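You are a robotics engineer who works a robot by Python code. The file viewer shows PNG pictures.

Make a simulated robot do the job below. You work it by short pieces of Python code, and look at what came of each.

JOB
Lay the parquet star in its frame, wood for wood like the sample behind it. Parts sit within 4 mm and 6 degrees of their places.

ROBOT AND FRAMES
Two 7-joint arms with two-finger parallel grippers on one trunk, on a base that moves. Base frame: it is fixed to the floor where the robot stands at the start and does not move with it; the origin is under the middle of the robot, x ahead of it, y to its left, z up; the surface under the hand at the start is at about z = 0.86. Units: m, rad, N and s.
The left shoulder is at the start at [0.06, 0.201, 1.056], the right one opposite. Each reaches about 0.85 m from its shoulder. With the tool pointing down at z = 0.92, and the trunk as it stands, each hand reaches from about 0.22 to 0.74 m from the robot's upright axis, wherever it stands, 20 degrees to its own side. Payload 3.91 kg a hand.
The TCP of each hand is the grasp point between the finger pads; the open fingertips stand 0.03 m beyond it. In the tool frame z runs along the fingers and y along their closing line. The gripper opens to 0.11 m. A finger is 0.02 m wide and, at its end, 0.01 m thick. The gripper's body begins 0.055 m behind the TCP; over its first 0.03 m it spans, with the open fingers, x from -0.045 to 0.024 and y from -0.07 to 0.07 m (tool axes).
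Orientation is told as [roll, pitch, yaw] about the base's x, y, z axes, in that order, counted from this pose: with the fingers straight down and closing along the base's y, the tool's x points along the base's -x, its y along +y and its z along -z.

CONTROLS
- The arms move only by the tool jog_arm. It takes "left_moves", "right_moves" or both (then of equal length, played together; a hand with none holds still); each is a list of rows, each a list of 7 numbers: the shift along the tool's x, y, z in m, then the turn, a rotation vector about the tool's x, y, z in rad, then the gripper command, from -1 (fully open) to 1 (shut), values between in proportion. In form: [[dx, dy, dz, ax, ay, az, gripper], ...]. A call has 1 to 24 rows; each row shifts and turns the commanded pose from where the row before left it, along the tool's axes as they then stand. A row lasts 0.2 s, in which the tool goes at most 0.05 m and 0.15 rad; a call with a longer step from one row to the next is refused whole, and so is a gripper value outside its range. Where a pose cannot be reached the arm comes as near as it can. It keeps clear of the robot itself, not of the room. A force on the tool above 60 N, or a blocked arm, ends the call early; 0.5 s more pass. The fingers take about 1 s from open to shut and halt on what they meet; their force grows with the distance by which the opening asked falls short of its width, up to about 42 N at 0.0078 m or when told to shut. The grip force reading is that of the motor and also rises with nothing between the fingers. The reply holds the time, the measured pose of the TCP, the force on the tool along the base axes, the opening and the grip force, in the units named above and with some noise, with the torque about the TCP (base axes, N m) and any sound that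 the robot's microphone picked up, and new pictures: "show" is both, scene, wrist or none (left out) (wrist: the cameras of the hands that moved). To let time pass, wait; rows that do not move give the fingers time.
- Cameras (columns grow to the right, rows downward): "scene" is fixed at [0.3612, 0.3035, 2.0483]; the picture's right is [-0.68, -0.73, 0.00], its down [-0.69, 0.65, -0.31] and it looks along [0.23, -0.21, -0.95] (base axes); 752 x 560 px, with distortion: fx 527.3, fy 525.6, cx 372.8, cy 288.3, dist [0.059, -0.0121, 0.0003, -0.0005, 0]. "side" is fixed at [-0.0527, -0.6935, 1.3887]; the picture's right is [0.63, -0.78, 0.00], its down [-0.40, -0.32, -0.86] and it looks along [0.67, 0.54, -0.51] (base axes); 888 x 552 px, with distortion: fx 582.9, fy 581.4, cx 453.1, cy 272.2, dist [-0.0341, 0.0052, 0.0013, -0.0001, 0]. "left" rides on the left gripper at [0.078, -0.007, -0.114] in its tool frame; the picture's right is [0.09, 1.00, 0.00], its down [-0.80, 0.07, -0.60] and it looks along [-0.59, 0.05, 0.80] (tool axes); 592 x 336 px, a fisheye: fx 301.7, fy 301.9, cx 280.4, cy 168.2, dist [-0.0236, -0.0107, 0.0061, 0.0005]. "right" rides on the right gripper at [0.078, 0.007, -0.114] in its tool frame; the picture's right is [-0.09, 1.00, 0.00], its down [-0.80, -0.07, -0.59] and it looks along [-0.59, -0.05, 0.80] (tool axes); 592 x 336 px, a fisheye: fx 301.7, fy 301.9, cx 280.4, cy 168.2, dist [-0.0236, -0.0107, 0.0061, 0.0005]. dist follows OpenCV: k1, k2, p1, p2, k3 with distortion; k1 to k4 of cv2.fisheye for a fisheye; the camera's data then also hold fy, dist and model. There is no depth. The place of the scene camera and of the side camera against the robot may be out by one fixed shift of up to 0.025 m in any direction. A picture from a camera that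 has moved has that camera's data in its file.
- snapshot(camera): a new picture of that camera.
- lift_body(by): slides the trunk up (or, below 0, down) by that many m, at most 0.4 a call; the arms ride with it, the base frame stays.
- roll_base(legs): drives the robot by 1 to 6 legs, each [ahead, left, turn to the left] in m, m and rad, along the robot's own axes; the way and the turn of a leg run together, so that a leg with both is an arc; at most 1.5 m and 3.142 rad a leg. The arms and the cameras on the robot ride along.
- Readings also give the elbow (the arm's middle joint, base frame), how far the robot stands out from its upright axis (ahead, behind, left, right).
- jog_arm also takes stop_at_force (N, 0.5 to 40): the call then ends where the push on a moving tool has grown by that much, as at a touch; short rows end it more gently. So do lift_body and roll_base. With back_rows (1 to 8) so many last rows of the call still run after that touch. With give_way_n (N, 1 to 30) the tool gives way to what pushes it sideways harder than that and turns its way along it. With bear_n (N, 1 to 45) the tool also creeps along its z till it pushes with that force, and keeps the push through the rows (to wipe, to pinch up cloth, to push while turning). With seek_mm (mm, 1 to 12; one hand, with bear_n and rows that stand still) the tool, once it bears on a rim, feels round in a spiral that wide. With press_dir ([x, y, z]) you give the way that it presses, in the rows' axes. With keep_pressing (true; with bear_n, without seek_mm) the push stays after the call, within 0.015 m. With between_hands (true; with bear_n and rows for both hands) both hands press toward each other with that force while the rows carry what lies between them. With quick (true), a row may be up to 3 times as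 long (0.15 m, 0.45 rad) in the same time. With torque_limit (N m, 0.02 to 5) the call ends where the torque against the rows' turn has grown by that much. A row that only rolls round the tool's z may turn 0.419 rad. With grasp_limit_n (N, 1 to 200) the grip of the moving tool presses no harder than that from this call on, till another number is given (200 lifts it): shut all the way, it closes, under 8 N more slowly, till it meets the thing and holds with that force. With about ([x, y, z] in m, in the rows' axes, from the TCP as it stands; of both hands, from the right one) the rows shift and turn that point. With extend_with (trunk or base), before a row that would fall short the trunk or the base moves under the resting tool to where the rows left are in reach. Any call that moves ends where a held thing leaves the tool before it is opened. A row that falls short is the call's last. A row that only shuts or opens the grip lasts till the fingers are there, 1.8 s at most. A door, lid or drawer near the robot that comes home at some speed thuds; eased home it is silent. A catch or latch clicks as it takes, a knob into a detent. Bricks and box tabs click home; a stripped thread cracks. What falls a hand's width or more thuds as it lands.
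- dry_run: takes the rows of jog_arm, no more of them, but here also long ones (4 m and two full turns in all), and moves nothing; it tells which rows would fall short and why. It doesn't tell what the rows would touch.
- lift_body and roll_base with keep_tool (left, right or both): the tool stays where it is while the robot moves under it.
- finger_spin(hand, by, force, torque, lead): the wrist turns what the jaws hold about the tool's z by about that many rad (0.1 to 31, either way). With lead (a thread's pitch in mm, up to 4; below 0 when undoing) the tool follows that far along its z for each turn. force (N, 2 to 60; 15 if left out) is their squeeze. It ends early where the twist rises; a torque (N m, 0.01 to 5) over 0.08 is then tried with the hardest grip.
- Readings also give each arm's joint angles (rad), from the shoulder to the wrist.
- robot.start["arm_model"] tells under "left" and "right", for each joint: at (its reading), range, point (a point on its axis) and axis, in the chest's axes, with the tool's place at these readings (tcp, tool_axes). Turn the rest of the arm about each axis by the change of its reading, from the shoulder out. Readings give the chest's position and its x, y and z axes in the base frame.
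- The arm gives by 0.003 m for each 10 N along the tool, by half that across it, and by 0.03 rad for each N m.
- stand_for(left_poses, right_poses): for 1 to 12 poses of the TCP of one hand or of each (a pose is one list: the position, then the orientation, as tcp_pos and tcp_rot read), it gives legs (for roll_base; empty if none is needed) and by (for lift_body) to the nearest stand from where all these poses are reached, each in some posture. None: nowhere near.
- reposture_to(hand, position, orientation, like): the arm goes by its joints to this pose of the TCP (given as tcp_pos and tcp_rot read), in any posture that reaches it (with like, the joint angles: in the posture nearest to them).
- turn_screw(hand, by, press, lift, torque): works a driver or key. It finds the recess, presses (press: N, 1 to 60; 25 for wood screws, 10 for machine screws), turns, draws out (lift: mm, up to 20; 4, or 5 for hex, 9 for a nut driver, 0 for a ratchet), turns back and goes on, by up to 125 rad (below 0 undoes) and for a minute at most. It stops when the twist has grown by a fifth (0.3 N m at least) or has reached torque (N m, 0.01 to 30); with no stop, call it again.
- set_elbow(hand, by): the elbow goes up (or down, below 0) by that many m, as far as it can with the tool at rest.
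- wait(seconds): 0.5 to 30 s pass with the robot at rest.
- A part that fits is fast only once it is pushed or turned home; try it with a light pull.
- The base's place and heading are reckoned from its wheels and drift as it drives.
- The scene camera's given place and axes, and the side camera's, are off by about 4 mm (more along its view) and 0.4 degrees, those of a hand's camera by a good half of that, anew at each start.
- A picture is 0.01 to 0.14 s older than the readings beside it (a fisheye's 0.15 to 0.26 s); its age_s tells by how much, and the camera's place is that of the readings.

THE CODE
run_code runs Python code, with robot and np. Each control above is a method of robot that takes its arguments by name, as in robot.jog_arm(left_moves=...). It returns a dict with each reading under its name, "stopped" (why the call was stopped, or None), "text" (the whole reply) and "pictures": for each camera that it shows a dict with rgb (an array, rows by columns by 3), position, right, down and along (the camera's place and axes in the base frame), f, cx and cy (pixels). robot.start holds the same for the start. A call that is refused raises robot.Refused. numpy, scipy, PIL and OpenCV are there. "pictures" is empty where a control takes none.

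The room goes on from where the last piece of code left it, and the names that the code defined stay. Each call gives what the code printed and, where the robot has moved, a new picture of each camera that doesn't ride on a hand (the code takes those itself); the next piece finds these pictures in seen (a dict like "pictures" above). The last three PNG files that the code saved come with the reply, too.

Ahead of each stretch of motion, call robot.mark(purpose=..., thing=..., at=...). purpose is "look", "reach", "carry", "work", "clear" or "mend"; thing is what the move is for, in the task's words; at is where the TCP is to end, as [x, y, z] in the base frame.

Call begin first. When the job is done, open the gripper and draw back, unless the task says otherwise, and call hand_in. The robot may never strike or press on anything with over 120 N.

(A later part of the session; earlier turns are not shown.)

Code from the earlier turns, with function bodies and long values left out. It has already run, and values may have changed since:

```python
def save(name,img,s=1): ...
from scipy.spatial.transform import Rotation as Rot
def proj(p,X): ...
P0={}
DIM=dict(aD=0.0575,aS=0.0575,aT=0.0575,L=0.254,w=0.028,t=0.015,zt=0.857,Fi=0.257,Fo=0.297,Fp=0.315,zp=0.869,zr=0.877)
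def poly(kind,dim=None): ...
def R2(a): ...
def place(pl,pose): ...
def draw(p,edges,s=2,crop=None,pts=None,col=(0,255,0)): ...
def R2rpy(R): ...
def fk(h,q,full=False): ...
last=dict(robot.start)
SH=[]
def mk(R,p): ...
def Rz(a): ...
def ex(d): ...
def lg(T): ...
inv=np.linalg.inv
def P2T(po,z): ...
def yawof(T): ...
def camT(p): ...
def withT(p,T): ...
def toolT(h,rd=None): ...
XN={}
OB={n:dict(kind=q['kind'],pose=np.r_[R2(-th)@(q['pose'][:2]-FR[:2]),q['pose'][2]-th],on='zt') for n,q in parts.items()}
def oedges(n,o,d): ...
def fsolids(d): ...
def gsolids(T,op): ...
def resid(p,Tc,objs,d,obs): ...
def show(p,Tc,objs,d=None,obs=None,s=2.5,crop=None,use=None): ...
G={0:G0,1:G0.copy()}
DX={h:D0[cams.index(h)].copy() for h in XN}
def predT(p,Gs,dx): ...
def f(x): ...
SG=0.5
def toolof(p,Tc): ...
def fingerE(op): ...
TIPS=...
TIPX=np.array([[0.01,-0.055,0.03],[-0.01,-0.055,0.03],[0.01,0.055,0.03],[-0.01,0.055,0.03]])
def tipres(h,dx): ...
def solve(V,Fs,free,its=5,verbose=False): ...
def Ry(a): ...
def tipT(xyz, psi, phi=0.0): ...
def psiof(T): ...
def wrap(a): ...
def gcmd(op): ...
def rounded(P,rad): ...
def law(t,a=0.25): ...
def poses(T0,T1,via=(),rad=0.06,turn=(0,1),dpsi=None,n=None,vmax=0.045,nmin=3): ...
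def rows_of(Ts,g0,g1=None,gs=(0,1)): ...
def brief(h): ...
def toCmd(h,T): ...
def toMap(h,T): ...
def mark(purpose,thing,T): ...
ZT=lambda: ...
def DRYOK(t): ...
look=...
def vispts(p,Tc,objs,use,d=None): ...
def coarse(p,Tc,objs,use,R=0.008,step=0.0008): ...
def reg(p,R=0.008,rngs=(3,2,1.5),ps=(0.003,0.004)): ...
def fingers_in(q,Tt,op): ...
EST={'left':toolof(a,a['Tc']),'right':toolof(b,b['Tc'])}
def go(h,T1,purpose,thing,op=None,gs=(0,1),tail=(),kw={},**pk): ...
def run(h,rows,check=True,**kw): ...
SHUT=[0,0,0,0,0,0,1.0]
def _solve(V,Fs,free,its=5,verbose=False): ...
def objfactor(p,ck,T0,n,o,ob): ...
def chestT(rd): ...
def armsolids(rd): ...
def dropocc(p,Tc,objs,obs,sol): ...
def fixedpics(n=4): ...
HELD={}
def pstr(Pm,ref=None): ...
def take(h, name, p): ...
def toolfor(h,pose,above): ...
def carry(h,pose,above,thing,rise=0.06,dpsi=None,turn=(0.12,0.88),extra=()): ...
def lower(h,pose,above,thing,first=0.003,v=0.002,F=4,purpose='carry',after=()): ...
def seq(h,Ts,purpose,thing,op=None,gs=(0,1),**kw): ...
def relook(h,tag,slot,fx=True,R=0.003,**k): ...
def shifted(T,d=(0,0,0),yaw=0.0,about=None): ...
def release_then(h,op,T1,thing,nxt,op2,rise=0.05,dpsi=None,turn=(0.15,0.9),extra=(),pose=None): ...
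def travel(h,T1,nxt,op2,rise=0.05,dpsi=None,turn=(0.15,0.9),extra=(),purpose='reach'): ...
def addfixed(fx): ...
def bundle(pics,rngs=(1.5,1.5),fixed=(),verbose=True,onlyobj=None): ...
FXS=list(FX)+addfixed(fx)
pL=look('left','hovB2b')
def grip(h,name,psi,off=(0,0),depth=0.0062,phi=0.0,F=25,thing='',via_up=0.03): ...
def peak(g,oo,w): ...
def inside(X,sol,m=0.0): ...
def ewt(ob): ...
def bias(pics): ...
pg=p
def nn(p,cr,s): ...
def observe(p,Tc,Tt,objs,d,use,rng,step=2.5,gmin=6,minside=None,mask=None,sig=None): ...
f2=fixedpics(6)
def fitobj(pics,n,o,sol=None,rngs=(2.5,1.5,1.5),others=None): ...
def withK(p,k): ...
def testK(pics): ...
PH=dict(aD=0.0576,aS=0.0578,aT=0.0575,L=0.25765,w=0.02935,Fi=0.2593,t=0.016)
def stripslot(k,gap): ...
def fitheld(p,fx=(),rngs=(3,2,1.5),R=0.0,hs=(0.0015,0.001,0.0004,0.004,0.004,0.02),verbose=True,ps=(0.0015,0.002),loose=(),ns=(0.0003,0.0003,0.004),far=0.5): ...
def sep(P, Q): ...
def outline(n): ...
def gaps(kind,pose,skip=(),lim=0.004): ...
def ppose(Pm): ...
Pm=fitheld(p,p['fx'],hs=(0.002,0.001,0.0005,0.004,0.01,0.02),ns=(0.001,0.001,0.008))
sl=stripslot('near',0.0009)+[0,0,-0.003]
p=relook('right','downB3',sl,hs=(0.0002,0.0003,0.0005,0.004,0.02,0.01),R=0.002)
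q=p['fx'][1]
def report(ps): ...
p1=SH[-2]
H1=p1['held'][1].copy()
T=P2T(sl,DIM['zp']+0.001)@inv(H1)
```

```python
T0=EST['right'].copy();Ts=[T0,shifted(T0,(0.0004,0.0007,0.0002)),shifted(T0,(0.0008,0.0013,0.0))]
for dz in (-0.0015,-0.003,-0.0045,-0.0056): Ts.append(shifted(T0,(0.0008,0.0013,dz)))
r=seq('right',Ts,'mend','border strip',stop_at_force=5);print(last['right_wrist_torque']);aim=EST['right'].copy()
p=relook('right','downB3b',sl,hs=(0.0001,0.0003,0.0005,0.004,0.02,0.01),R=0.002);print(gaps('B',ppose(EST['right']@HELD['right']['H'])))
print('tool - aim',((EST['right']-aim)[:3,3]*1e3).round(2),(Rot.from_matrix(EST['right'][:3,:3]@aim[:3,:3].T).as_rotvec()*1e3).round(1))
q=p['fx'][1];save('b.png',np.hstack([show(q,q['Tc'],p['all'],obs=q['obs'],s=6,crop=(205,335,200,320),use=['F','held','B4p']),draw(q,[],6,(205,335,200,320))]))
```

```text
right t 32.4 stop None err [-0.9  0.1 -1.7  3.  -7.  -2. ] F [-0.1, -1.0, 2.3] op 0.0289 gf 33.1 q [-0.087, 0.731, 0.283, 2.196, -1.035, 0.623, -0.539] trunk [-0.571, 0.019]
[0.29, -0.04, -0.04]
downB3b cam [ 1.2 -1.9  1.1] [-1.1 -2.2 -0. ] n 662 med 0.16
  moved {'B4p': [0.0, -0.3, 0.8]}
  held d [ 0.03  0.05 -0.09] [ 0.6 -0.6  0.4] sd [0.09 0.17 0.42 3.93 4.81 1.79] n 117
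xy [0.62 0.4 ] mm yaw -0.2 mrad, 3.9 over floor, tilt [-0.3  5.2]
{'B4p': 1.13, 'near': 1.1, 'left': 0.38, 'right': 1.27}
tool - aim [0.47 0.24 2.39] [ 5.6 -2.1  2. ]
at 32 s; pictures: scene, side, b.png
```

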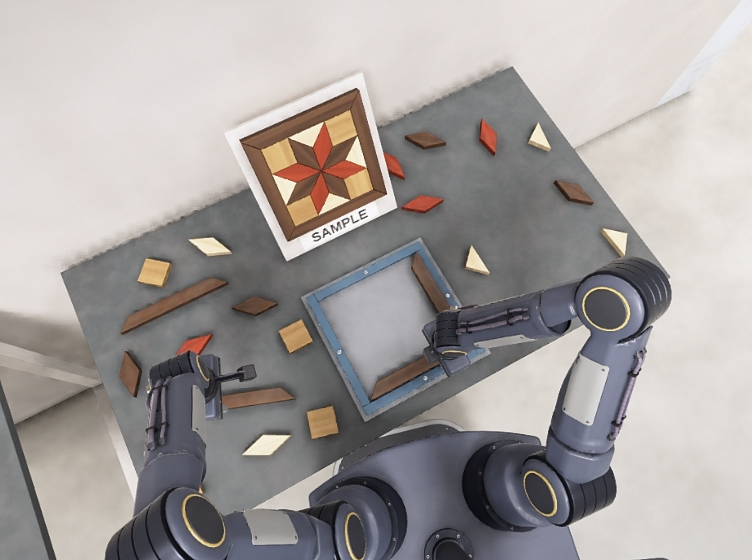

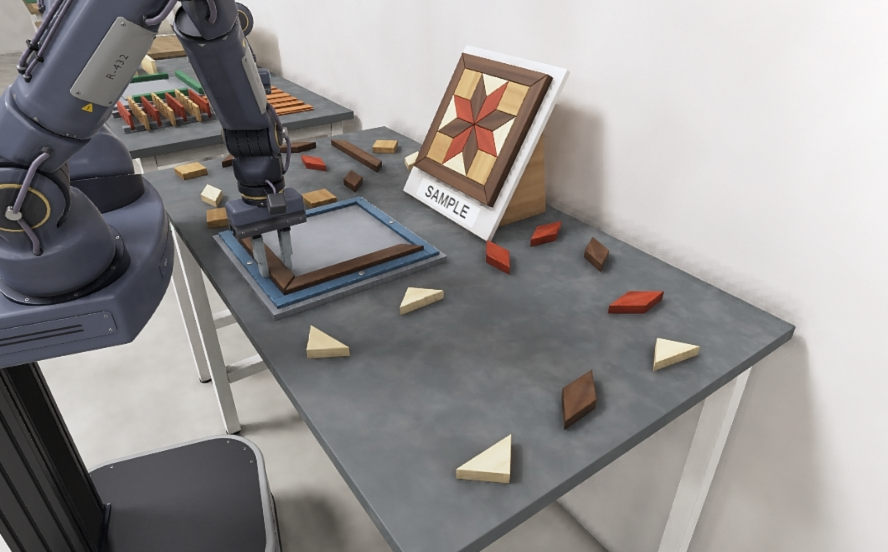

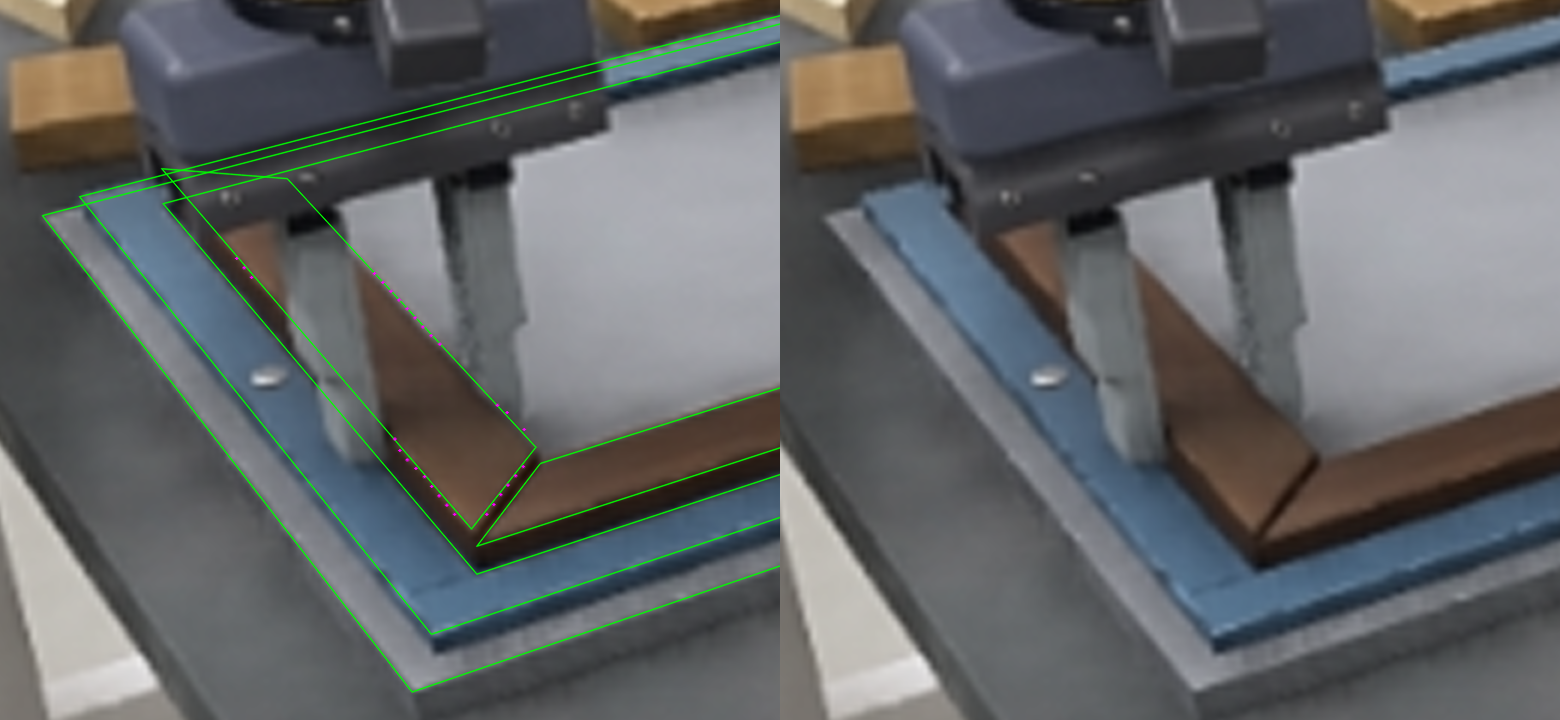

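```python
T0=EST['right'].copy();Ts=[T0,shifted(T0,(0,-0.0005,0.0005)),shifted(T0,(-0.0005,-0.0005,-0.0003)),shifted(T0,(-0.0013,-0.0005,-0.001))]
r=seq('right',Ts,'carry','border strip');print(last['right_wrist_torque']);aim=EST['right'].copy()
p=relook('right','downB3c',sl,hs=(0.0001,0.0003,0.0005,0.004,0.03,0.01),R=0.002);print(gaps('B',ppose(EST['right']@HELD['right']['H'])))
print('tool - aim',((EST['right']-aim)[:3,3]*1e3).round(2),(Rot.from_matrix(EST['right'][:3,:3]@aim[:3,:3].T).as_rotvec()*1e3).round(1))
q=p['fx'][1];save('b.png',np.hstack([show(q,q['Tc'],p['all'],obs=q['obs'],s=6,crop=(205,335,200,320),use=['F','held','B4p']),draw(q,[],6,(205,335,200,320))]))
q=p['fx'][0];save('a.png',np.hstack([show(q,q['Tc'],p['all'],obs=q['obs'],s=9,crop=(345,445,340,425),use=['F','held','B4p']),draw(q,[],9,(345,445,340,425))]))
```

```text
right t 33.1 stop None err [-1.4 -1.1 -2.7  3.  -6.  -1. ] F [1.5, 1.4, 8.3] op 0.0289 gf 32.9 q [-0.086, 0.731, 0.281, 2.196, -1.035, 0.621, -0.539] trunk [-0.571, 0.019]
[0.11, 0.13, -0.03]
downB3c cam [ 1.4 -1.9 -0.2] [-0.1 -1.2 -0.7] n 672 med 0.18
  moved {'B4p': [0.0, 0.2, -0.1]}
  held d [ 0.03 -0.01 -0.19] [0.4 2.4 0.3] sd [0.09 0.16 0.42 3.93 4.61 1.71] n 120
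xy [0.64 0.46] mm yaw -1.4 mrad, 2.9 over floor, tilt [0.2 6.6]
{'B4p': 1.09, 'near': 0.98, 'left': 0.3, 'right': 1.35}
tool - aim [ 1.3   0.55 -0.23] [ 1.   0.8 -0.9]
at 33 s; pictures: scene, side, b.png, a.png
```

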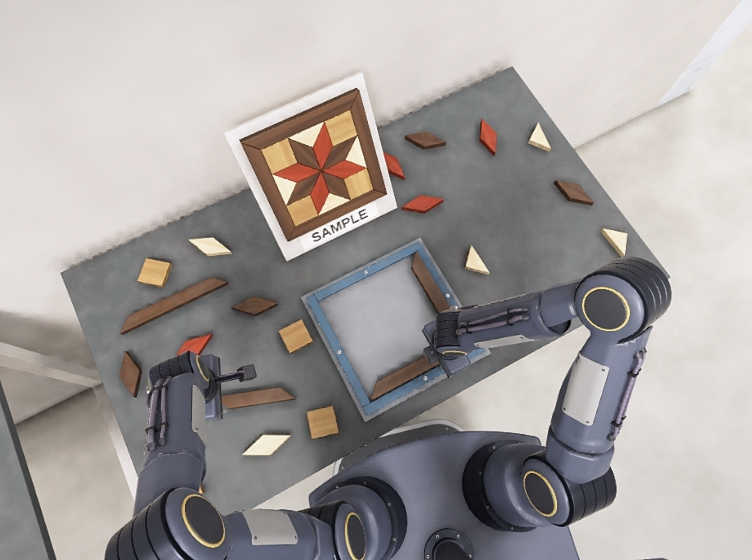

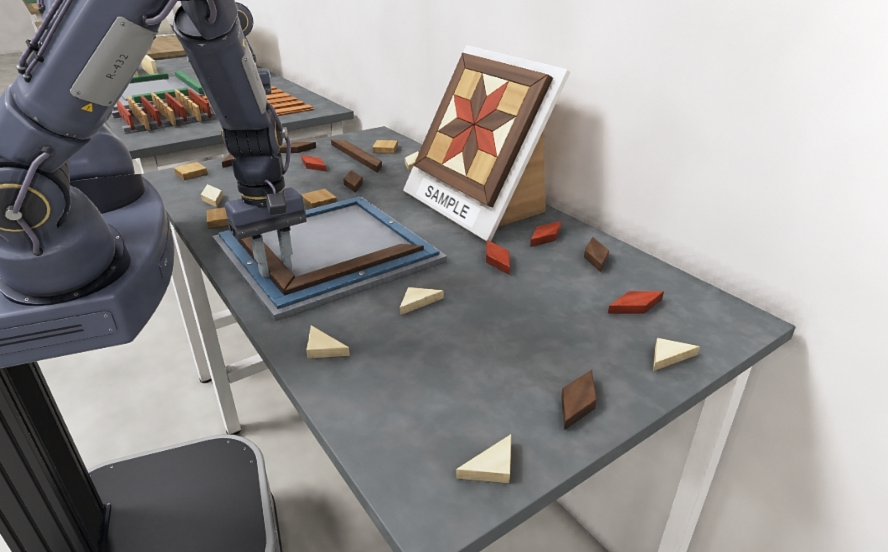

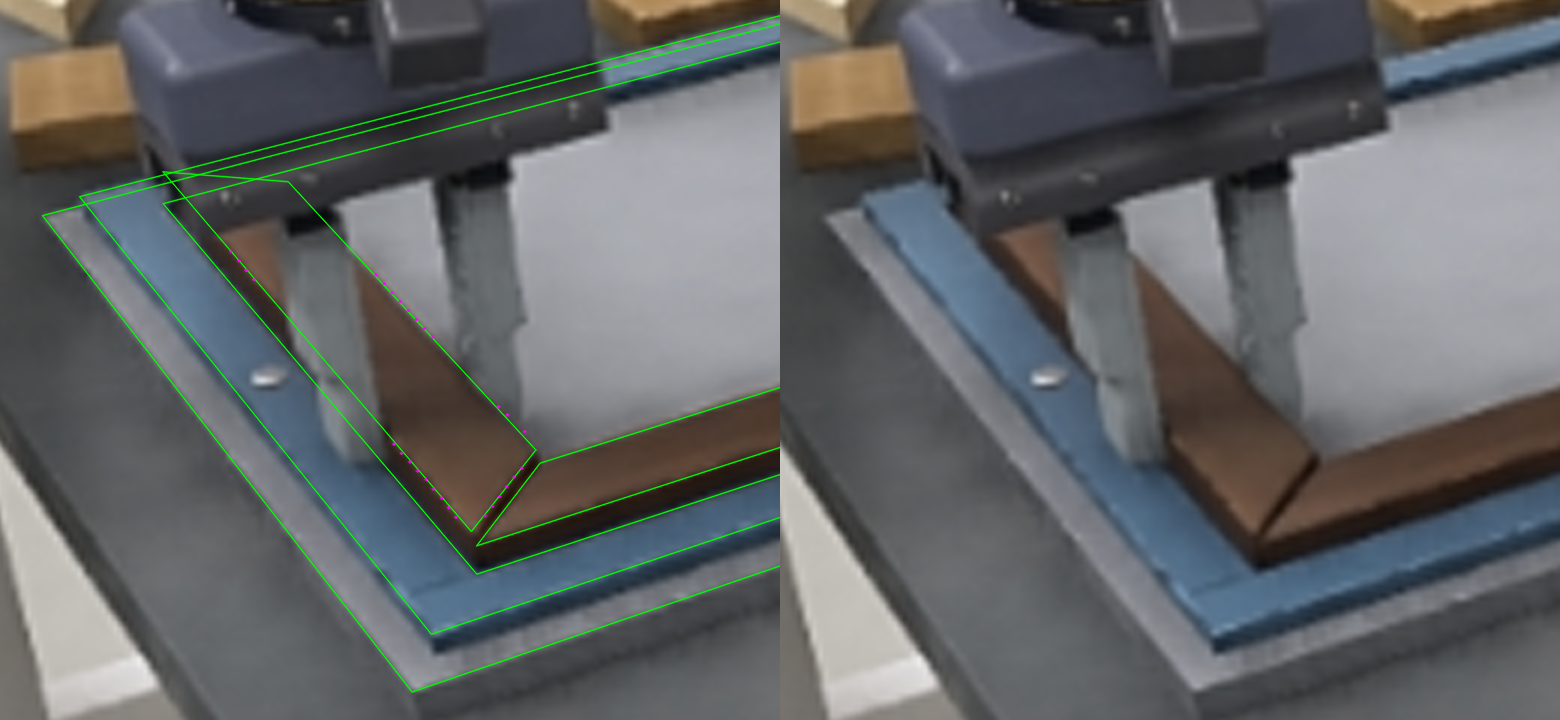

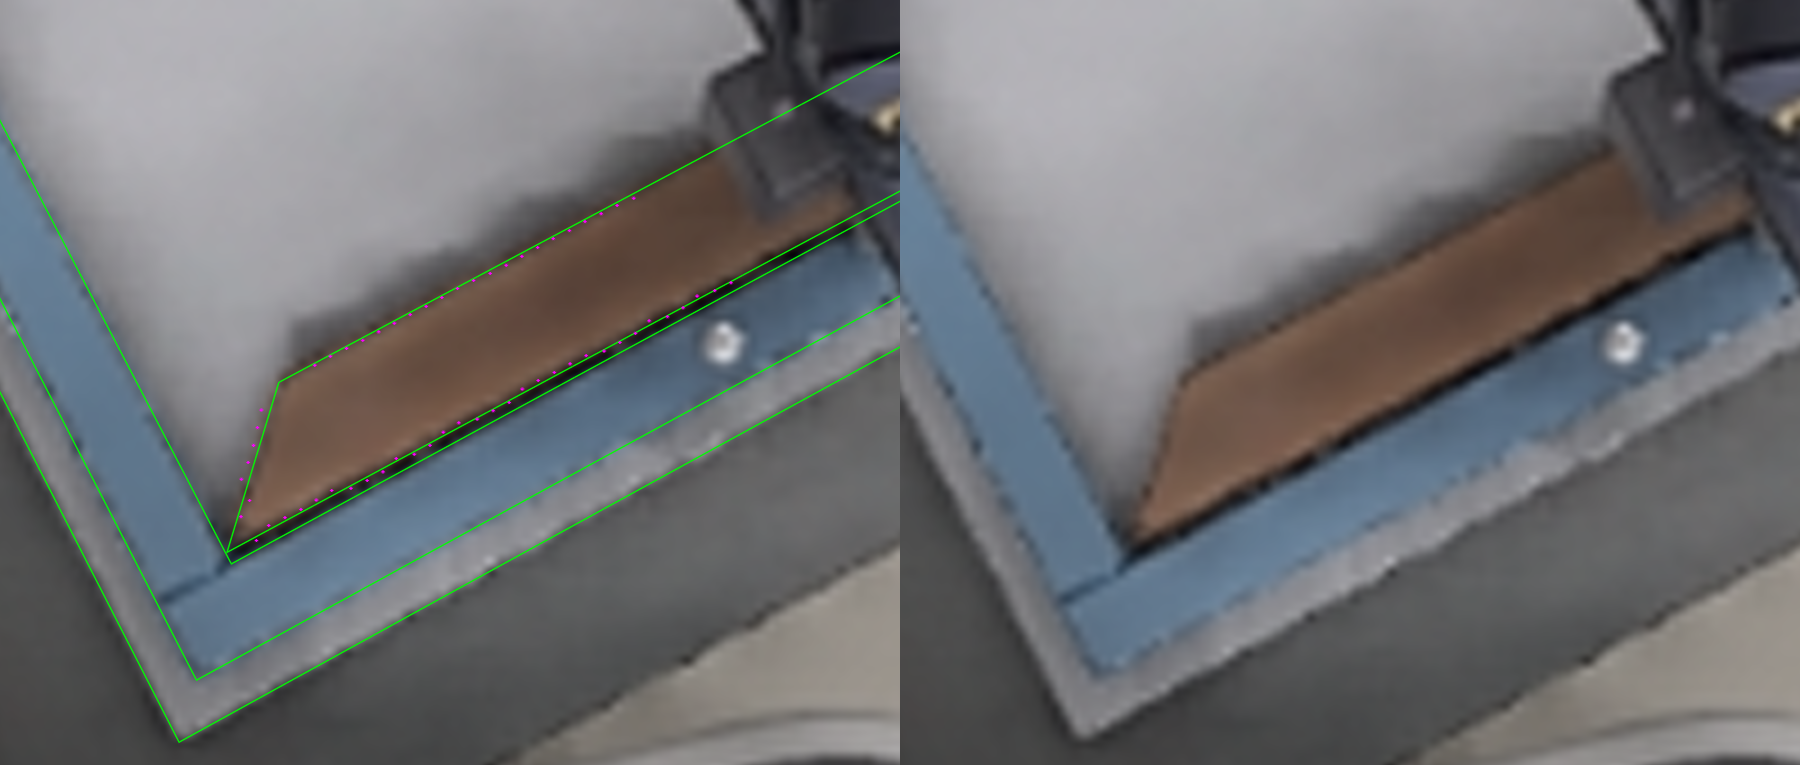

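```python
q=p['fx'][1];qq=withT(q,q['Tc']);cr=(240,305,245,300)
E=fingers_in(qq,EST['right'],0.0289)
Ah,Bh=oedges('held',p['all']['held'],DIM);E2=[(a_,b_) for a_,b_ in zip(Ah,Bh)]
save('a.png',np.hstack([draw(qq,E,14,cr),draw(qq,[],14,cr)]))
print('tip over rim',(EST['right']@[0,0.02,0.03,1])[2]-DIM['zr'], 'reading tip z',last['right_tcp_pos'][2]-0.03,DIM)
q=f2[1];qq=withT(q,q['Tc']);cr=(400,460,305,360)
save('b.png',np.hstack([draw(qq,fingers_in(qq,toolof(pg,pg['Tc']),0.0289),14,cr),draw(qq,[],14,cr)]))
report(SH[-2:])
```

```text
tip over rim 0.003066227263140431 reading tip z 0.8803 {'aD': 0.058160461765173296, 'aS': 0.05815832504984876, 'aT': 0.05867821923014575, 'L': 0.25811638658847613, 'w': 0.02961864395113617, 't': 0.016342024898223916, 'zt': 0.8580199071094592, 'Fi': 0.25922659434313977, 'Fo': 0.2992041354799371, 'Fp': 0.3195378447531714, 'zp': 0.8696218607389757, 'zr': 0.8775094146332606}
downB3b 
 vis [-113.5  -54.1  911.8    0.3    6.2 1561.9] 
 rd  [-114.3  -52.4  910.3    1.     5.  1561.6] 
 pic [-114.9  -52.   910.8    2.5    5.1 1562. ] 
 cmd [-114.2  -53.4  908.6    4.    12.  1559.6] 
 fk  [-114.1  -51.9  912.8   -0.7    5.9 1562.9]
downB3c 
 vis [-113.5  -54.   910.6    1.1    5.3 1561. ] 
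 rd  [-114.4  -52.5  910.3    1.     6.  1560.6] 
 pic [-115.1  -52.1  910.8    2.3    5.2 1561.7] 
 cmd [-115.5  -53.9  907.6    4.    12.  1559.6] 
 fk  [-114.6  -51.   911.7   -0.7    5.6 1560.7]
at 33 s; pictures: a.png, b.png
```

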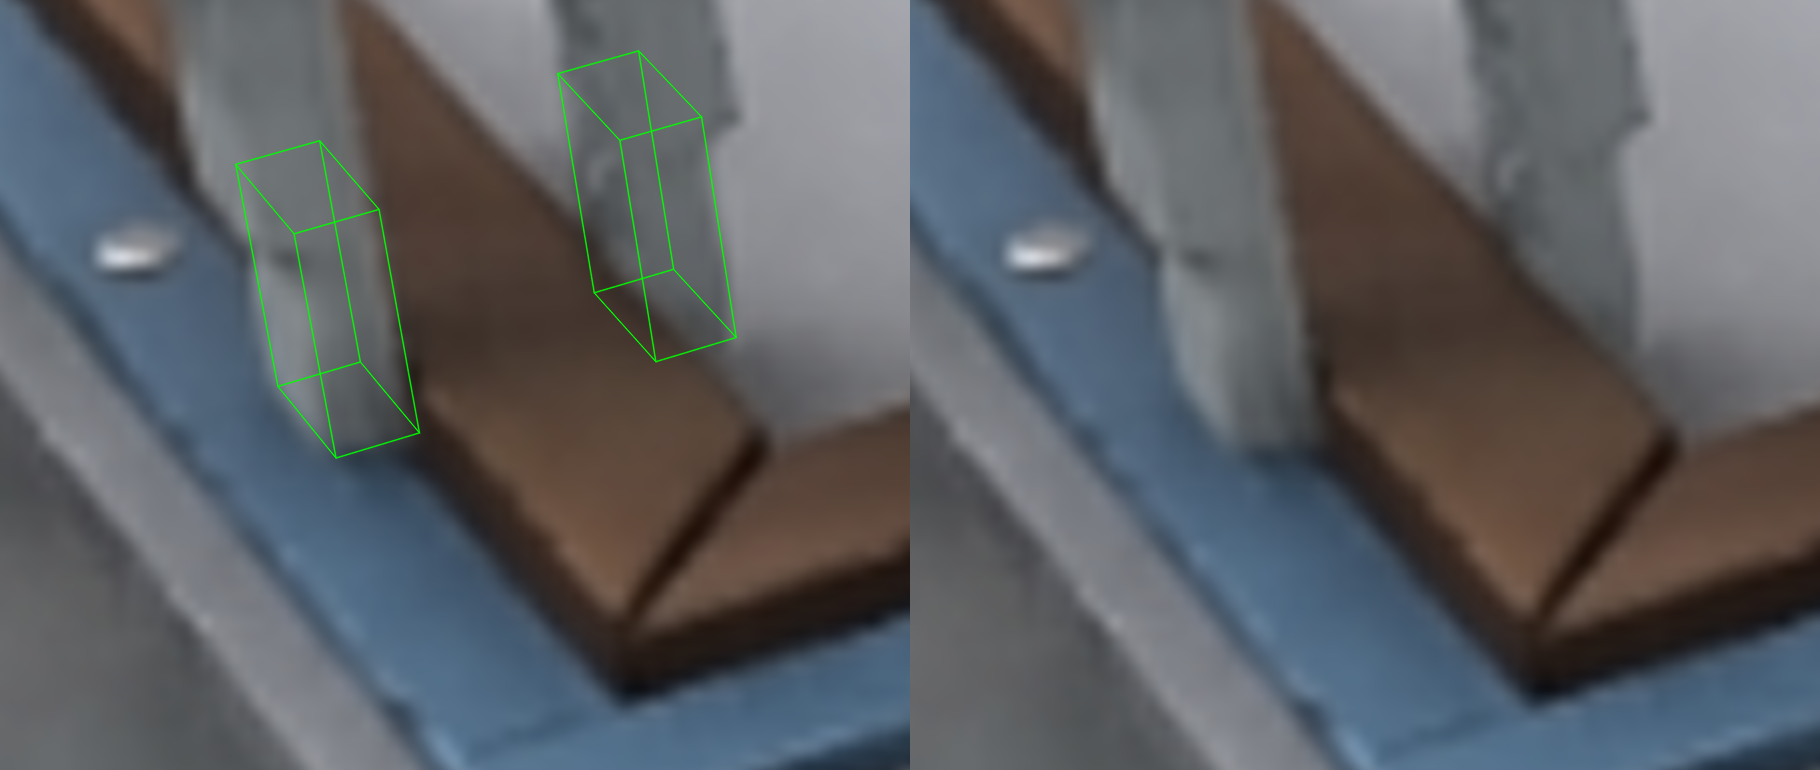

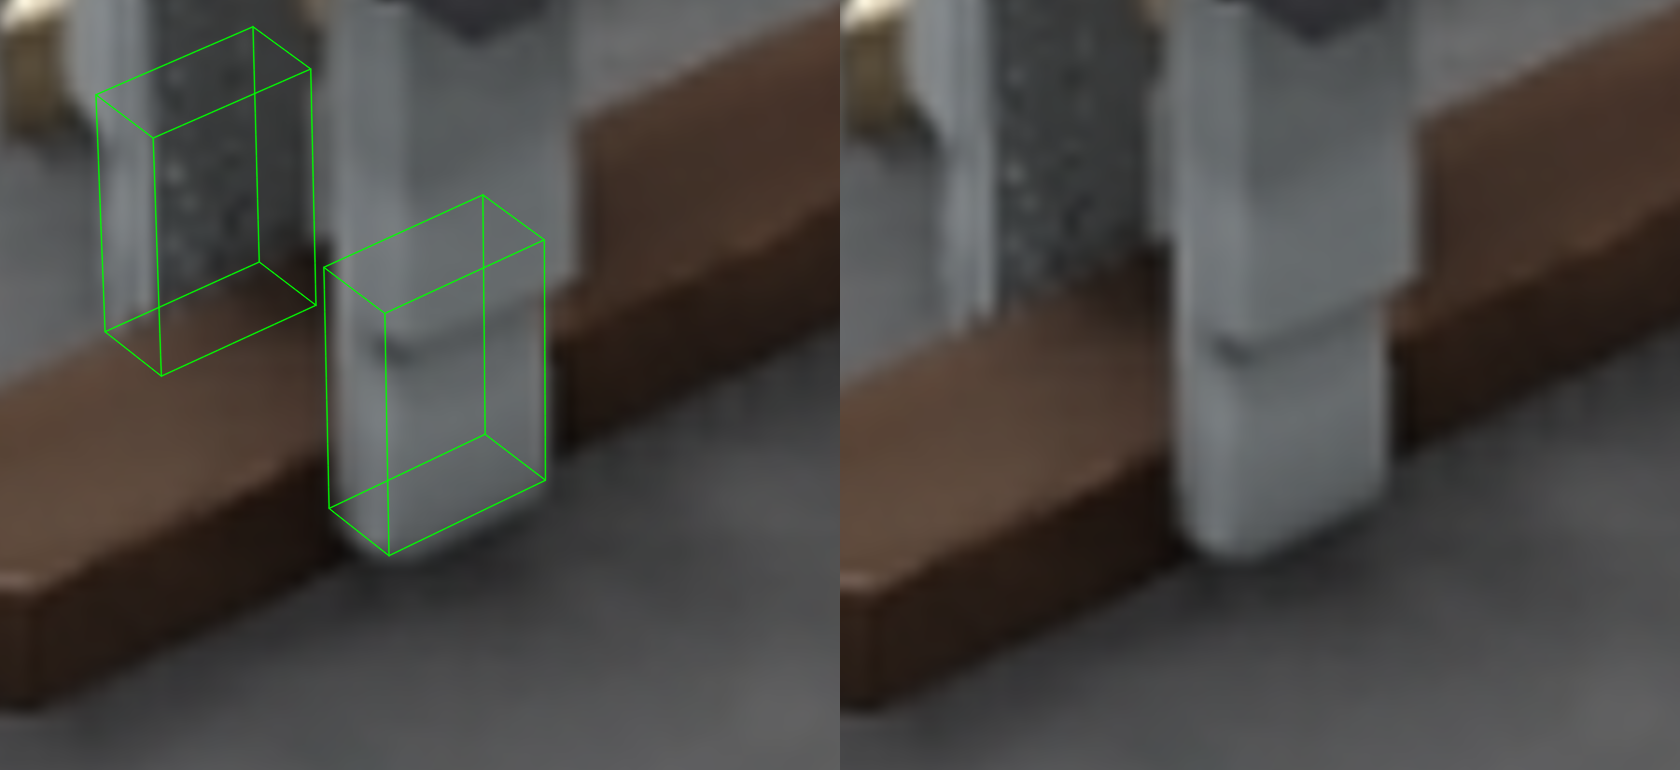

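```python
def tipres(h,dx,so=None):
    q=withT(P0[h],XN[h]@ex(dx));f_=lambda s:((proj(q,TIPX+np.sign(TIPX)*[0,s,0])-np.array(TIPS[h]))/1.0).ravel()
    r0=f_(0);J=(f_(0.001)-r0);return r0-J*(J@r0)/(J@J)   # the pads' seen gap is left free
ZR=0.8805
def solve(V,Fs,free,its=5,verbose=False):
    Fs=list(Fs)+[(lambda V,h=h:tipres(h,V['X'+h]),['X'+h],0) for h in DX if 'X'+h in free]
    if 'zr' in free: Fs.append((lambda V:(V['zr']-ZR)/0.0001,['zr'],0))
    return _solve(V,Fs,free,its)
def rebase(fn):
    # run a calibration and keep held parts where the camera sees them
    old={h:XN[h]@ex(DX[h]) for h in DX};oldz=DIM['zr'];fn()
    for p_ in SH:
        if 'held' in p_: p_['held']=(p_['held'][0],XN[p_['hand']]@ex(DX[p_['hand']])@inv(old[p_['hand']])@p_['held'][1])
    for h in HELD: HELD[h]['H']=XN[h]@ex(DX[h])@inv(old[h])@HELD[h]['H']
dz=ZR-DIM['zr']
for k in ('zt','zp','zr'): DIM[k]+=dz
for p_ in SH+FXS: p_['Tc'][2,3]+=dz
oldX={h:XN[h]@ex(DX[h]) for h in DX}
rebase(lambda:bundle(FXS+SH,(1.5,)));rebase(lambda:bundle(FXS+SH,(1.5,)))
for h in DX: print(h,tipres(h,DX[h]).round(1))
EST['right']=toolof(SH[-1],SH[-1]['Tc']);EST['left']=toolof(pL,pL['Tc'])
print(pstr(EST['right']@HELD['right']['H'],sl),HELD['right']['H'][:3,3],'tip over rim',(EST['right']@[0,0.02,0.03,1])[2]-DIM['zr'])
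```

```text
16115 0.1711566694062248 {'aD': (58.12, 0.09), 'aS': (58.13, 0.11), 'aT': (58.65, 0.12), 'L': (258.12, 0.27), 'w': (29.66, 0.05), 't': (16.51, 0.07), 'zt': (860.95, 0.15), 'Fi': (259.06, 0.21), 'Fo': (299.08, 0.22), 'Fp': (319.35, 0.23), 'zp': (872.76, 0.12), 'zr': (880.5, 0.1)}
left [-0.04  0.32  2.91 -3.86 -1.36 -7.49] [0.28 0.29 0.43 0.85 0.81 0.9 ]
right [ 0.42 -1.38 -2.7  -2.59  0.37  0.68] [0.24 0.23 0.31 0.56 0.65 0.78]
0 [ 0.5369  0.0807 -0.2682]
1 [ 0.5375  0.081  -0.2648]
right hovB4 [-1.2 -0.7  2.4 -0.1 -0.7  0.1]
right gripB4 [-0.4 -0.5  0.2  0.   0.2  0.1]
right overB4 [ 1.  -0.3 -0.4 -0.5  0.  -0.6]
right downB4 [-1.2 -1.1 -0.4 -0.8 -0.2 -0.3]
right downB4b [-1.6 -0.6  0.  -0.6  1.7  1.3]
right hovB3 [-0.6 -0.4 -0.1  0.   0.7  1.2]
left hovB2b [ 0.1  0.2 -0.3  0.   0.2 -0.5]
right gripB3 [ 0.2  0.3  0.2  2.1 -1.9 -1.9]
right overB3 [ 1.7  1.2 -1.7 -0.8  0.3 -1.1]
right downB3 [ 1.8  0.5 -0.7  0.3  0.6  0.4]
right downB3b [-0.7  0.8 -0.9  0.9 -0.5  0.3]
right downB3c [-0.8 -0.1  0.2  0.4 -0.3  0.4]
16173 0.17072503099240274 {'aD': (58.11, 0.09), 'aS': (58.13, 0.11), 'aT': (58.68, 0.12), 'L': (258.09, 0.27), 'w': (29.66, 0.05), 't': (16.53, 0.07), 'zt': (860.93, 0.14), 'Fi': (259.01, 0.21), 'Fo': (299.07, 0.22), 'Fp': (319.33, 0.23), 'zp': (872.77, 0.12), 'zr': (880.51, 0.1)}
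left [-0.05  0.31  2.91 -3.83 -1.38 -7.43] [0.28 0.29 0.43 0.85 0.81 0.9 ]
right [ 0.43 -1.39 -2.68 -2.59  0.36  0.67] [0.24 0.23 0.31 0.56 0.65 0.78]
0 [ 0.5369  0.0807 -0.2684]
1 [ 0.5375  0.081  -0.2648]
right hovB4 [-1.1 -0.7  2.4 -0.1 -0.6  0.1]
right gripB4 [-0.4 -0.5  0.2  0.   0.2  0.1]
right overB4 [ 1.  -0.4 -0.4 -0.5 -0.  -0.5]
right downB4 [-1.2 -1.1 -0.4 -0.8 -0.2 -0.3]
right downB4b [-1.7 -0.7 -0.1 -0.6  1.6  1.5]
right hovB3 [-0.6 -0.4 -0.1 -0.   0.7  1.1]
left hovB2b [ 0.   0.2 -0.4  0.   0.2 -0.5]
right gripB3 [ 0.3  0.3  0.2  2.1 -1.8 -2. ]
right overB3 [ 1.7  1.2 -1.7 -0.8  0.3 -1.2]
right downB3 [ 1.8  0.6 -0.8  0.3  0.6  0.4]
right downB3b [-0.7  0.9 -0.9  1.  -0.5  0.3]
right downB3c [-0.8 -0.1  0.2  0.4 -0.4  0.4]
left [ 0.1 -0.6 -0.6  0.8 -0.5 -0.6  0.   0.5]
right [-0.4 -0.   0.1  0.   0.  -0.7 -0.3  0.7]
xy [0.79 0.63] mm yaw -1.4 mrad, 3.0 over floor, tilt [1.  7.4] [-0.05304457  0.00064007  0.03444662] tip over rim 6.090130917912884e-05
at 33 s; pictures: none, as the robot has not moved
```

```python
T0=EST['right'].copy();Ts=[T0,shifted(T0,(0,0,0.002)),shifted(T0,(-0.0002,0,0.0036))]
r=seq('right',Ts,'carry','border strip');print(last['right_wrist_torque'])
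p=relook('right','downB3d',sl,hs=(0.0001,0.0003,0.0005,0.004,0.03,0.01),R=0.002,fx=False);print(gaps('B',ppose(EST['right']@HELD['right']['H'])))
o=OB['T2'];print(np.degrees(o['pose'][2]),np.degrees(OB['T1']['pose'][2]),np.degrees(OB['T3']['pose'][2]))
```

```text
right t 33.8 stop None err [-1.9 -0.9  0.1  3.  -5.  -3. ] F [1.4, 2.3, -1.1] op 0.0289 gf 33.1 q [-0.087, 0.726, 0.281, 2.201, -1.035, 0.623, -0.538] trunk [-0.571, 0.019]
[0.12, -0.07, 0.0]
downB3d cam [-1.8 -1.5 -0.3] [-0.7  0.7 -1.3] n 585 med 0.16
  held d [-0.   -0.02  0.09] [-0.1 -2.6 -0.2] sd [0.09 0.22 0.45 3.96 5.57 2.4 ] n 121
xy [ 0.2  -0.04] mm yaw 0.5 mrad, 3.2 over floor, tilt [1.2 6. ]
{'B4p': 0.27, 'near': 0.78, 'left': 0.83, 'right': 0.82}
105.46576156229098 0.7369036943023869 183.29091463664358
at 34 s; pictures: scene, side
```

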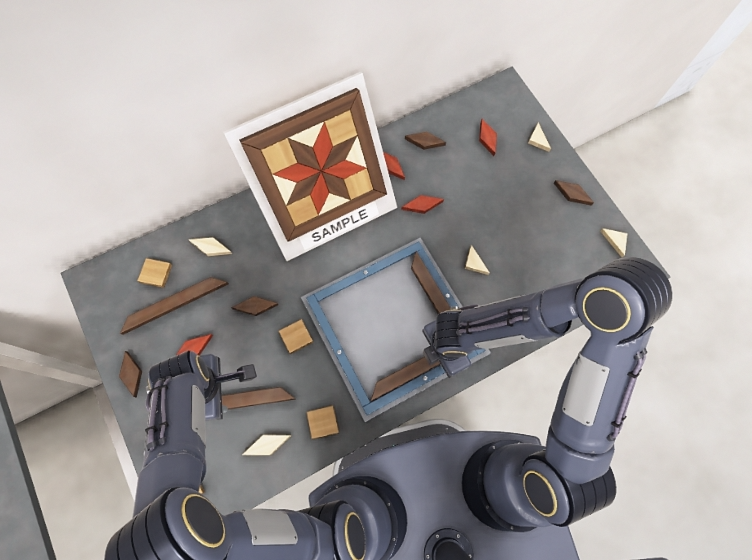

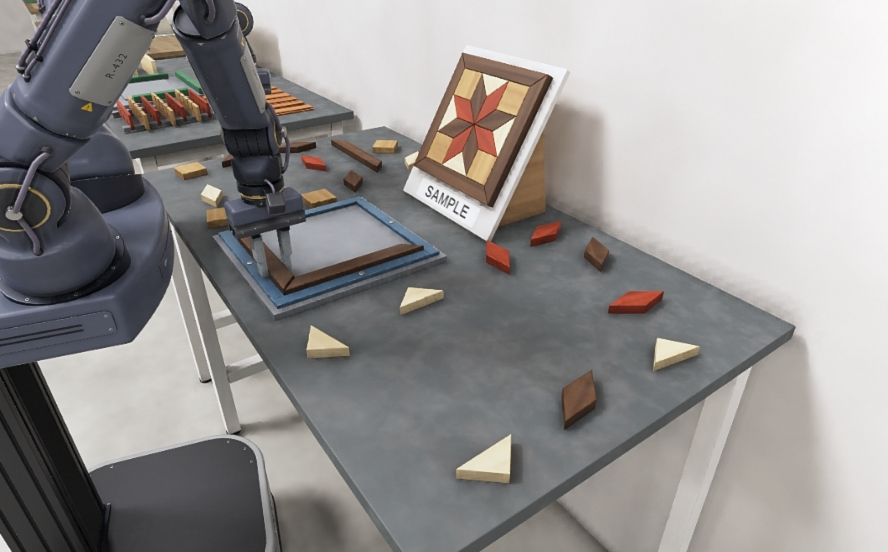

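```python
release_then('right',0.037,None,'border strip',None,None)
p=look('right','relB3');fitheld(p,R=0.002,loose=['B3p'])
for n in ['B4p','B3p']: print(n,OB[n]['pose']*1e3,gaps('B',OB[n]['pose'],[n]))
save('a.png',np.vstack([draw(p,[],7,(110,360,0,125)),show(p,p['Tc'],p['all'],s=7,crop=(110,360,0,125),obs=p['obs'])]))
```

```text
>> left_mean force [-0.21, 0.17, 0.04]
>> right_mean force [0.41, 0.59, -0.58]
right t 34.6 stop None err [-2.   0.3  0.1 -1.   4.  -1. ] F [0.0, 0.4, 0.1] op 0.0364 gf 0.2 q [-0.093, 0.728, 0.283, 2.197, -1.03, 0.635, -0.538] trunk [-0.571, 0.019]
relB3 cam [-1.7 -0.7 -0.6] [ 0.1 -1.8 -1.5] n 670 med 0.17
  moved {'B4p': [1.0, -0.0, 0.2], 'B3p': [-0.1, 0.9, -2.2]}
B4p [   0.58415344 -114.92376589    2.3251696 ] {'B3p': 1.82, 'far': 0.21, 'near': 1.44, 'right': -0.25}
B3p [ -113.94055756     0.82498989 -1575.48450816] {'B4p': 1.82, 'near': 0.43, 'left': -0.07, 'right': 1.72}
at 35 s; pictures: scene, side, a.png
```

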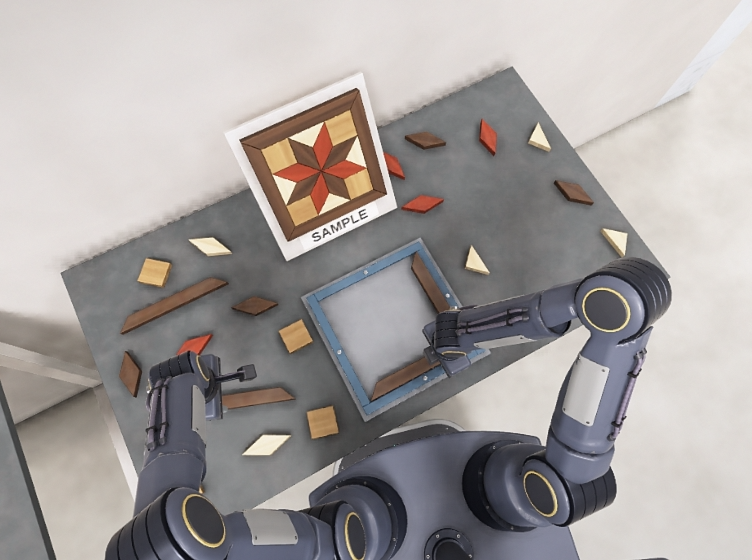

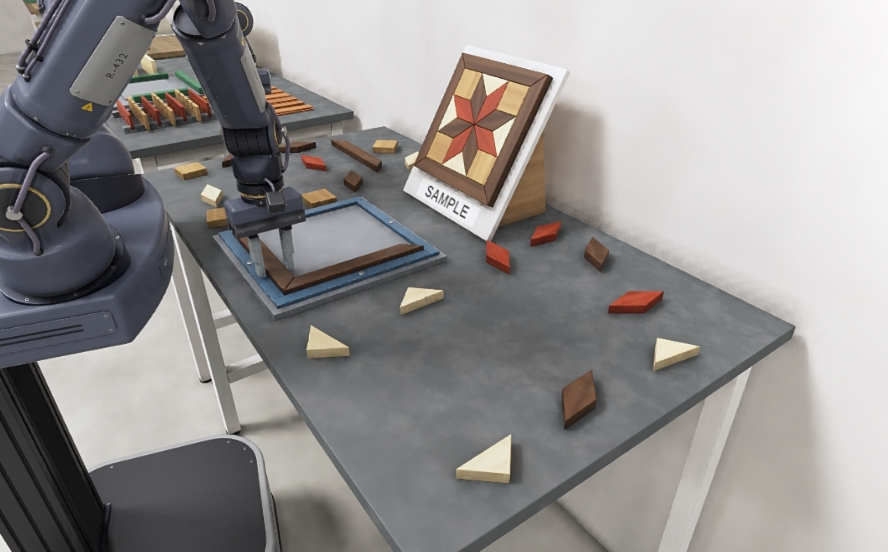

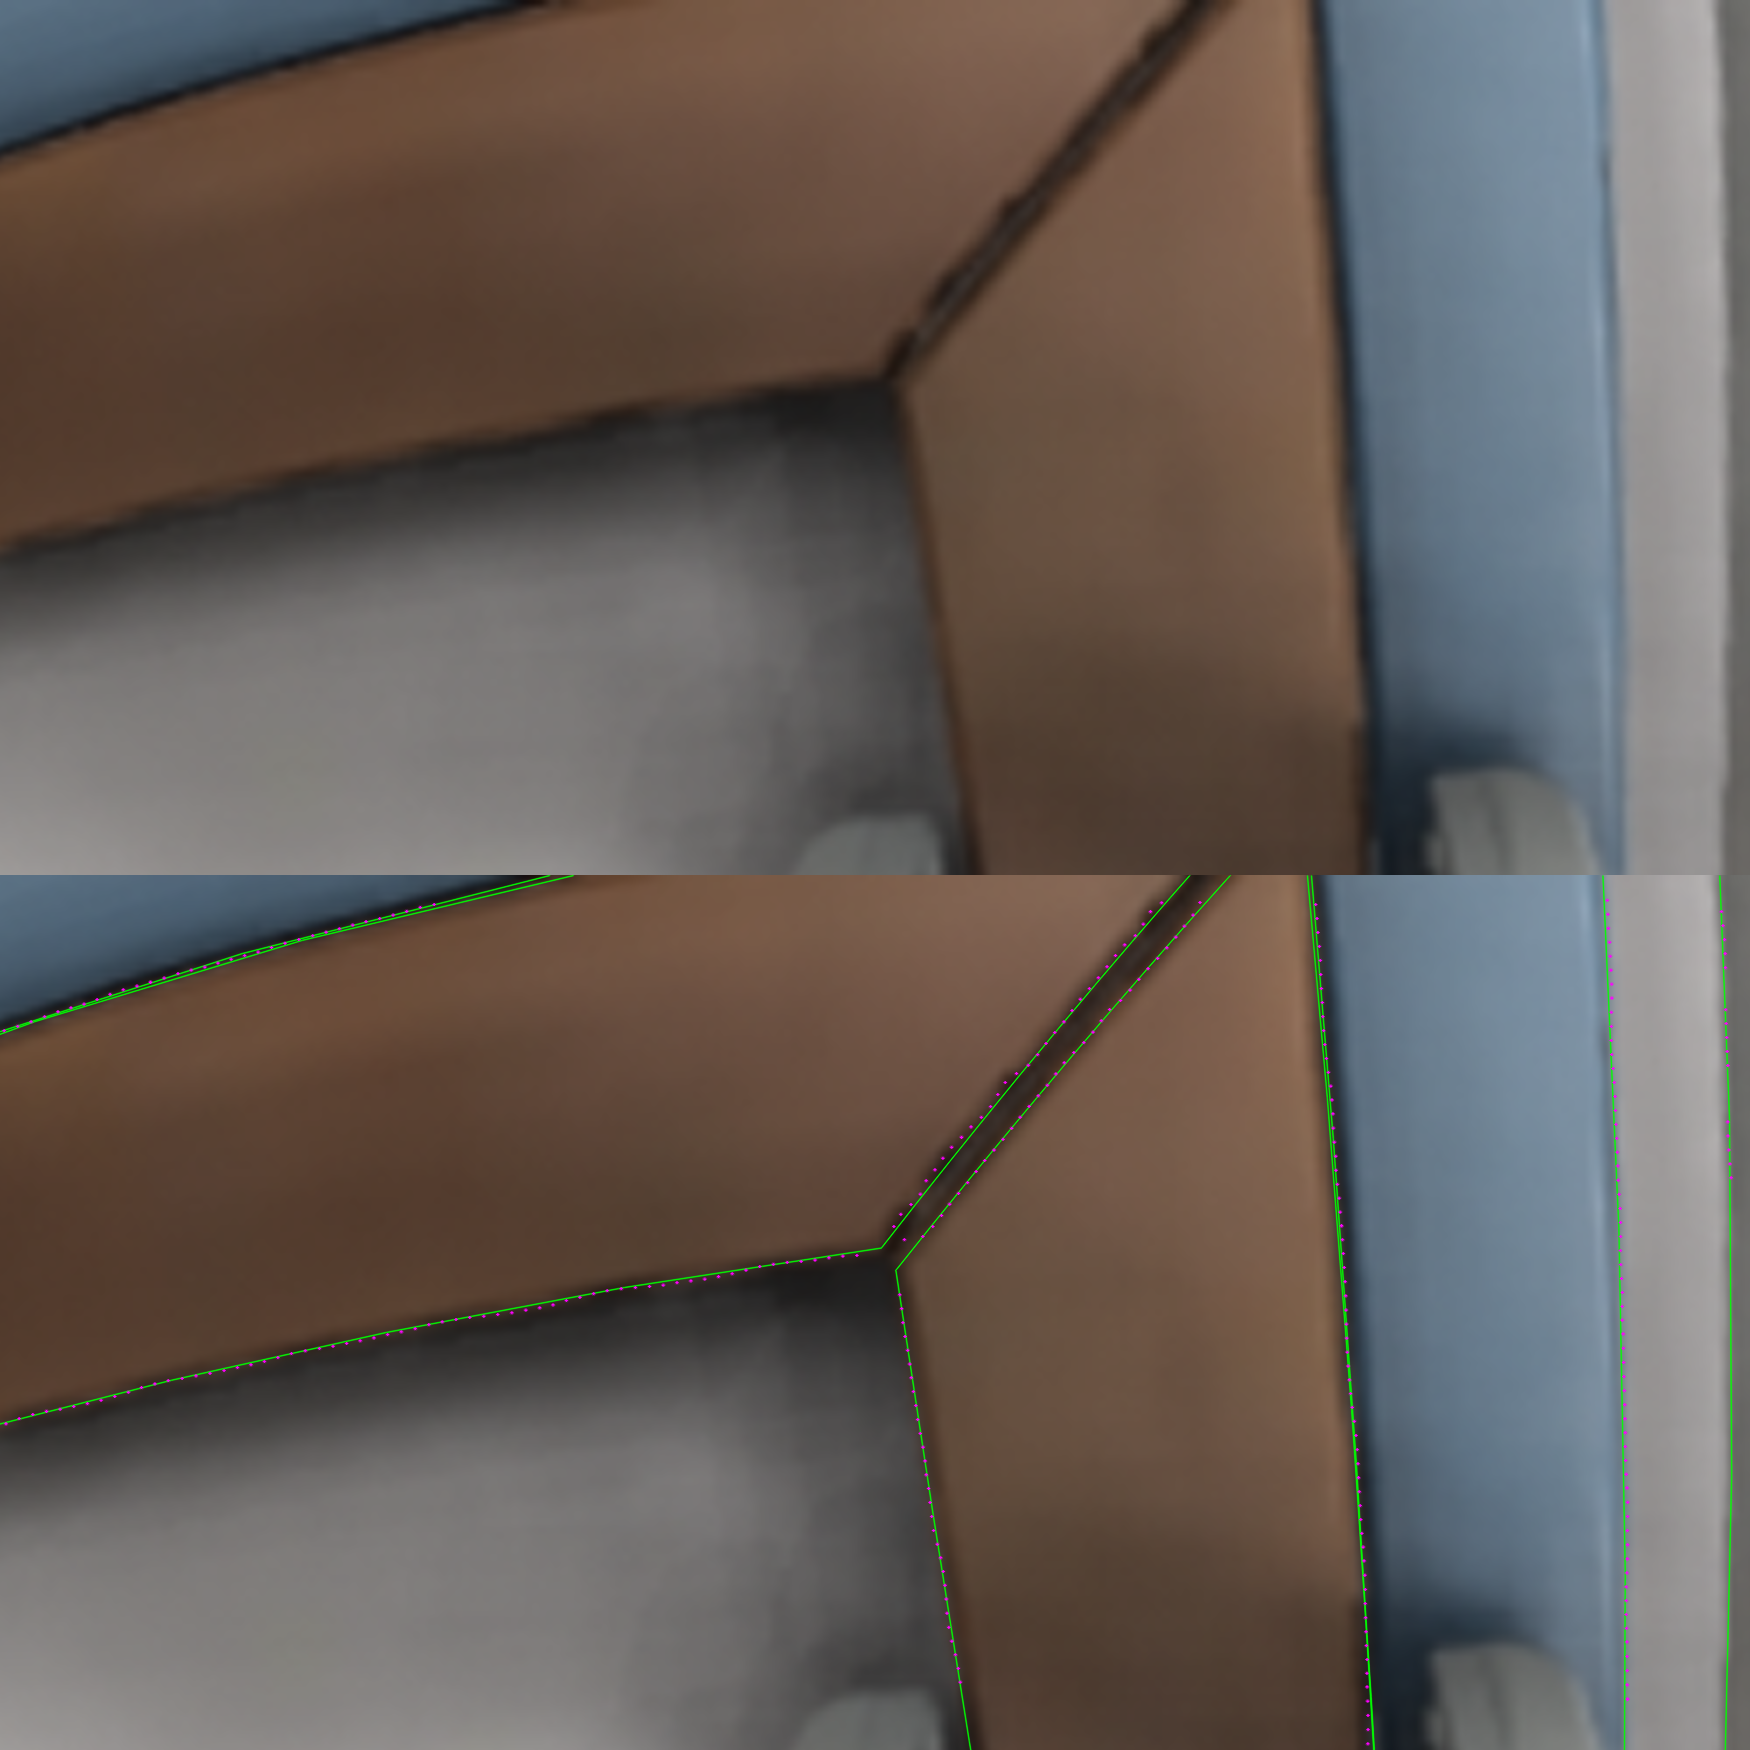

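```python
def hoverT(name,psi,h_=0.045,phi=0.0,off=(0,0)):
    o=OB[name];return tipT([*(o['pose'][:2]+R2(psi)@np.array(off)),ZT()+h_],psi,phi)
def ZT(): return DIM['zt']+0.016
travel('right',hoverT('T2',OB['T2']['pose'][2]),'pale triangle',0.056)
p=look('right','hovT2');fitheld(p,R=0.003,loose=['T2'])
def grip(h,name,psi,off=(0,0),depth=0.0062,phi=0.0,F=25,thing='',via_up=0.03):
    o=OB[name];c=o['pose'][:2]+R2(psi)@np.array(off)
    Tg=tipT([*c,ZT()-depth],psi,phi)
    d=EST[h][:3,3]-Tg[:3,3];up=min(via_up,d[2]*0.6)
    go(h,Tg,'reach',thing,via=[Tg[:3,3]+[0,0,up]],vmax=0.025,turn=(0,0.6),tail=[SHUT],kw=dict(grasp_limit_n=F))
    p=look(h,'grip'+name);p['objs']=[n for n in p['objs'] if n!=name];aim=EST[h].copy()
    # first the hand's own place, then the part in it
    p['Tc']=aim@XN[h]@ex(DX[h]);take(h,name,p);H0=HELD[h]['H'].copy()
    fitheld(p,rngs=(4,3),hs=(0.002,0.002,0.002,0.003,0.003,0.04),ps=(0.001,0.003),verbose=False)
    Tt=EST[h];Pm=Tt@HELD[h]['H'];Pm=P2T(ppose(Pm),DIM['zt']);HELD[h]['H']=inv(Tt)@Pm
    Pm=fitheld(p,rngs=(2,1.5),hs=(0.002,0.002,0.0005,0.003,0.003,0.04),ps=(0.001,0.003))
    tip=(inv(Pm)@EST[h]@[0,0,0.03,1])[:3]
    print('tool-aim',((EST[h]-aim)[:3,3]*1e3).round(1),'moved by the grip:',pstr(Pm,o['pose']),'tip in part',(tip*1e3).round(2),'op',last[h+'_opening'])
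    return p
p=look('left','hovB2c');fitheld(p,R=0.003,loose=['B2'])
p=grip('left','B2',OB['B2']['pose'][2]+np.pi,off=(-0.052,0),depth=0.0065,F=35,thing='border strip',via_up=0.05)
save('a.png',show(p,p['Tc'],p['all'],obs=p['obs'],s=2.5))
save('b.png',np.hstack([draw(p,[],7,(235,340,0,125)),show(p,p['Tc'],p['all'],s=7,crop=(235,340,0,125),obs=p['obs'])]))
```

```text
right t 37.3 stop None err [-0.4  0.1  0.8  1.2  0.3  0.3] F [-0.1, -0.3, 0.2] op 0.0554 gf 0.1 q [0.6, 0.424, 0.375, 2.079, -0.78, 0.728, -1.747] trunk [-0.571, 0.019]
hovT2 cam [-1.  -1.8 -0.5] [-0.7  1.1 -0.7] n 600 med 0.16
  moved {'T2': [-0.2, -0.2, -2.1], 'B4p': [0.1, 0.2, 2.1]}
hovB2c cam [ 0.1 -0.1  0.4] [-0.1  0.3  0.6] n 727 med 0.14
  moved {'B2': [0.0, -0.3, 0.1]}
left t 40.2 stop None err [-0.3  0.3 -0.8 -1.3  4.7  2.3] F [0.8, 0.1, 0.3] op 0.0287 gf 31.9 q [0.009, 0.541, -0.408, 2.175, -0.344, 0.358, 1.438] trunk [-0.571, 0.019]
gripB2 cam [-0. -0. -0.] [-0.  -0.1  0. ] n 560 med 0.18
  held d [-0.03  0.05  0.07] [ 0.2  0.2 -0.5] sd [0.15 0.35 0.38 2.99 2.81 3.81] n 118
tool-aim [-0.1 -0.8 -0.4] moved by the grip: xy [0.05 1.16] mm yaw 6.5 mrad, -11.9 over floor, tilt [-0.3  0.2] tip in part [53.91  0.19  9.13] op 0.0287
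at 40 s; pictures: scene, side, a.png, b.png
```

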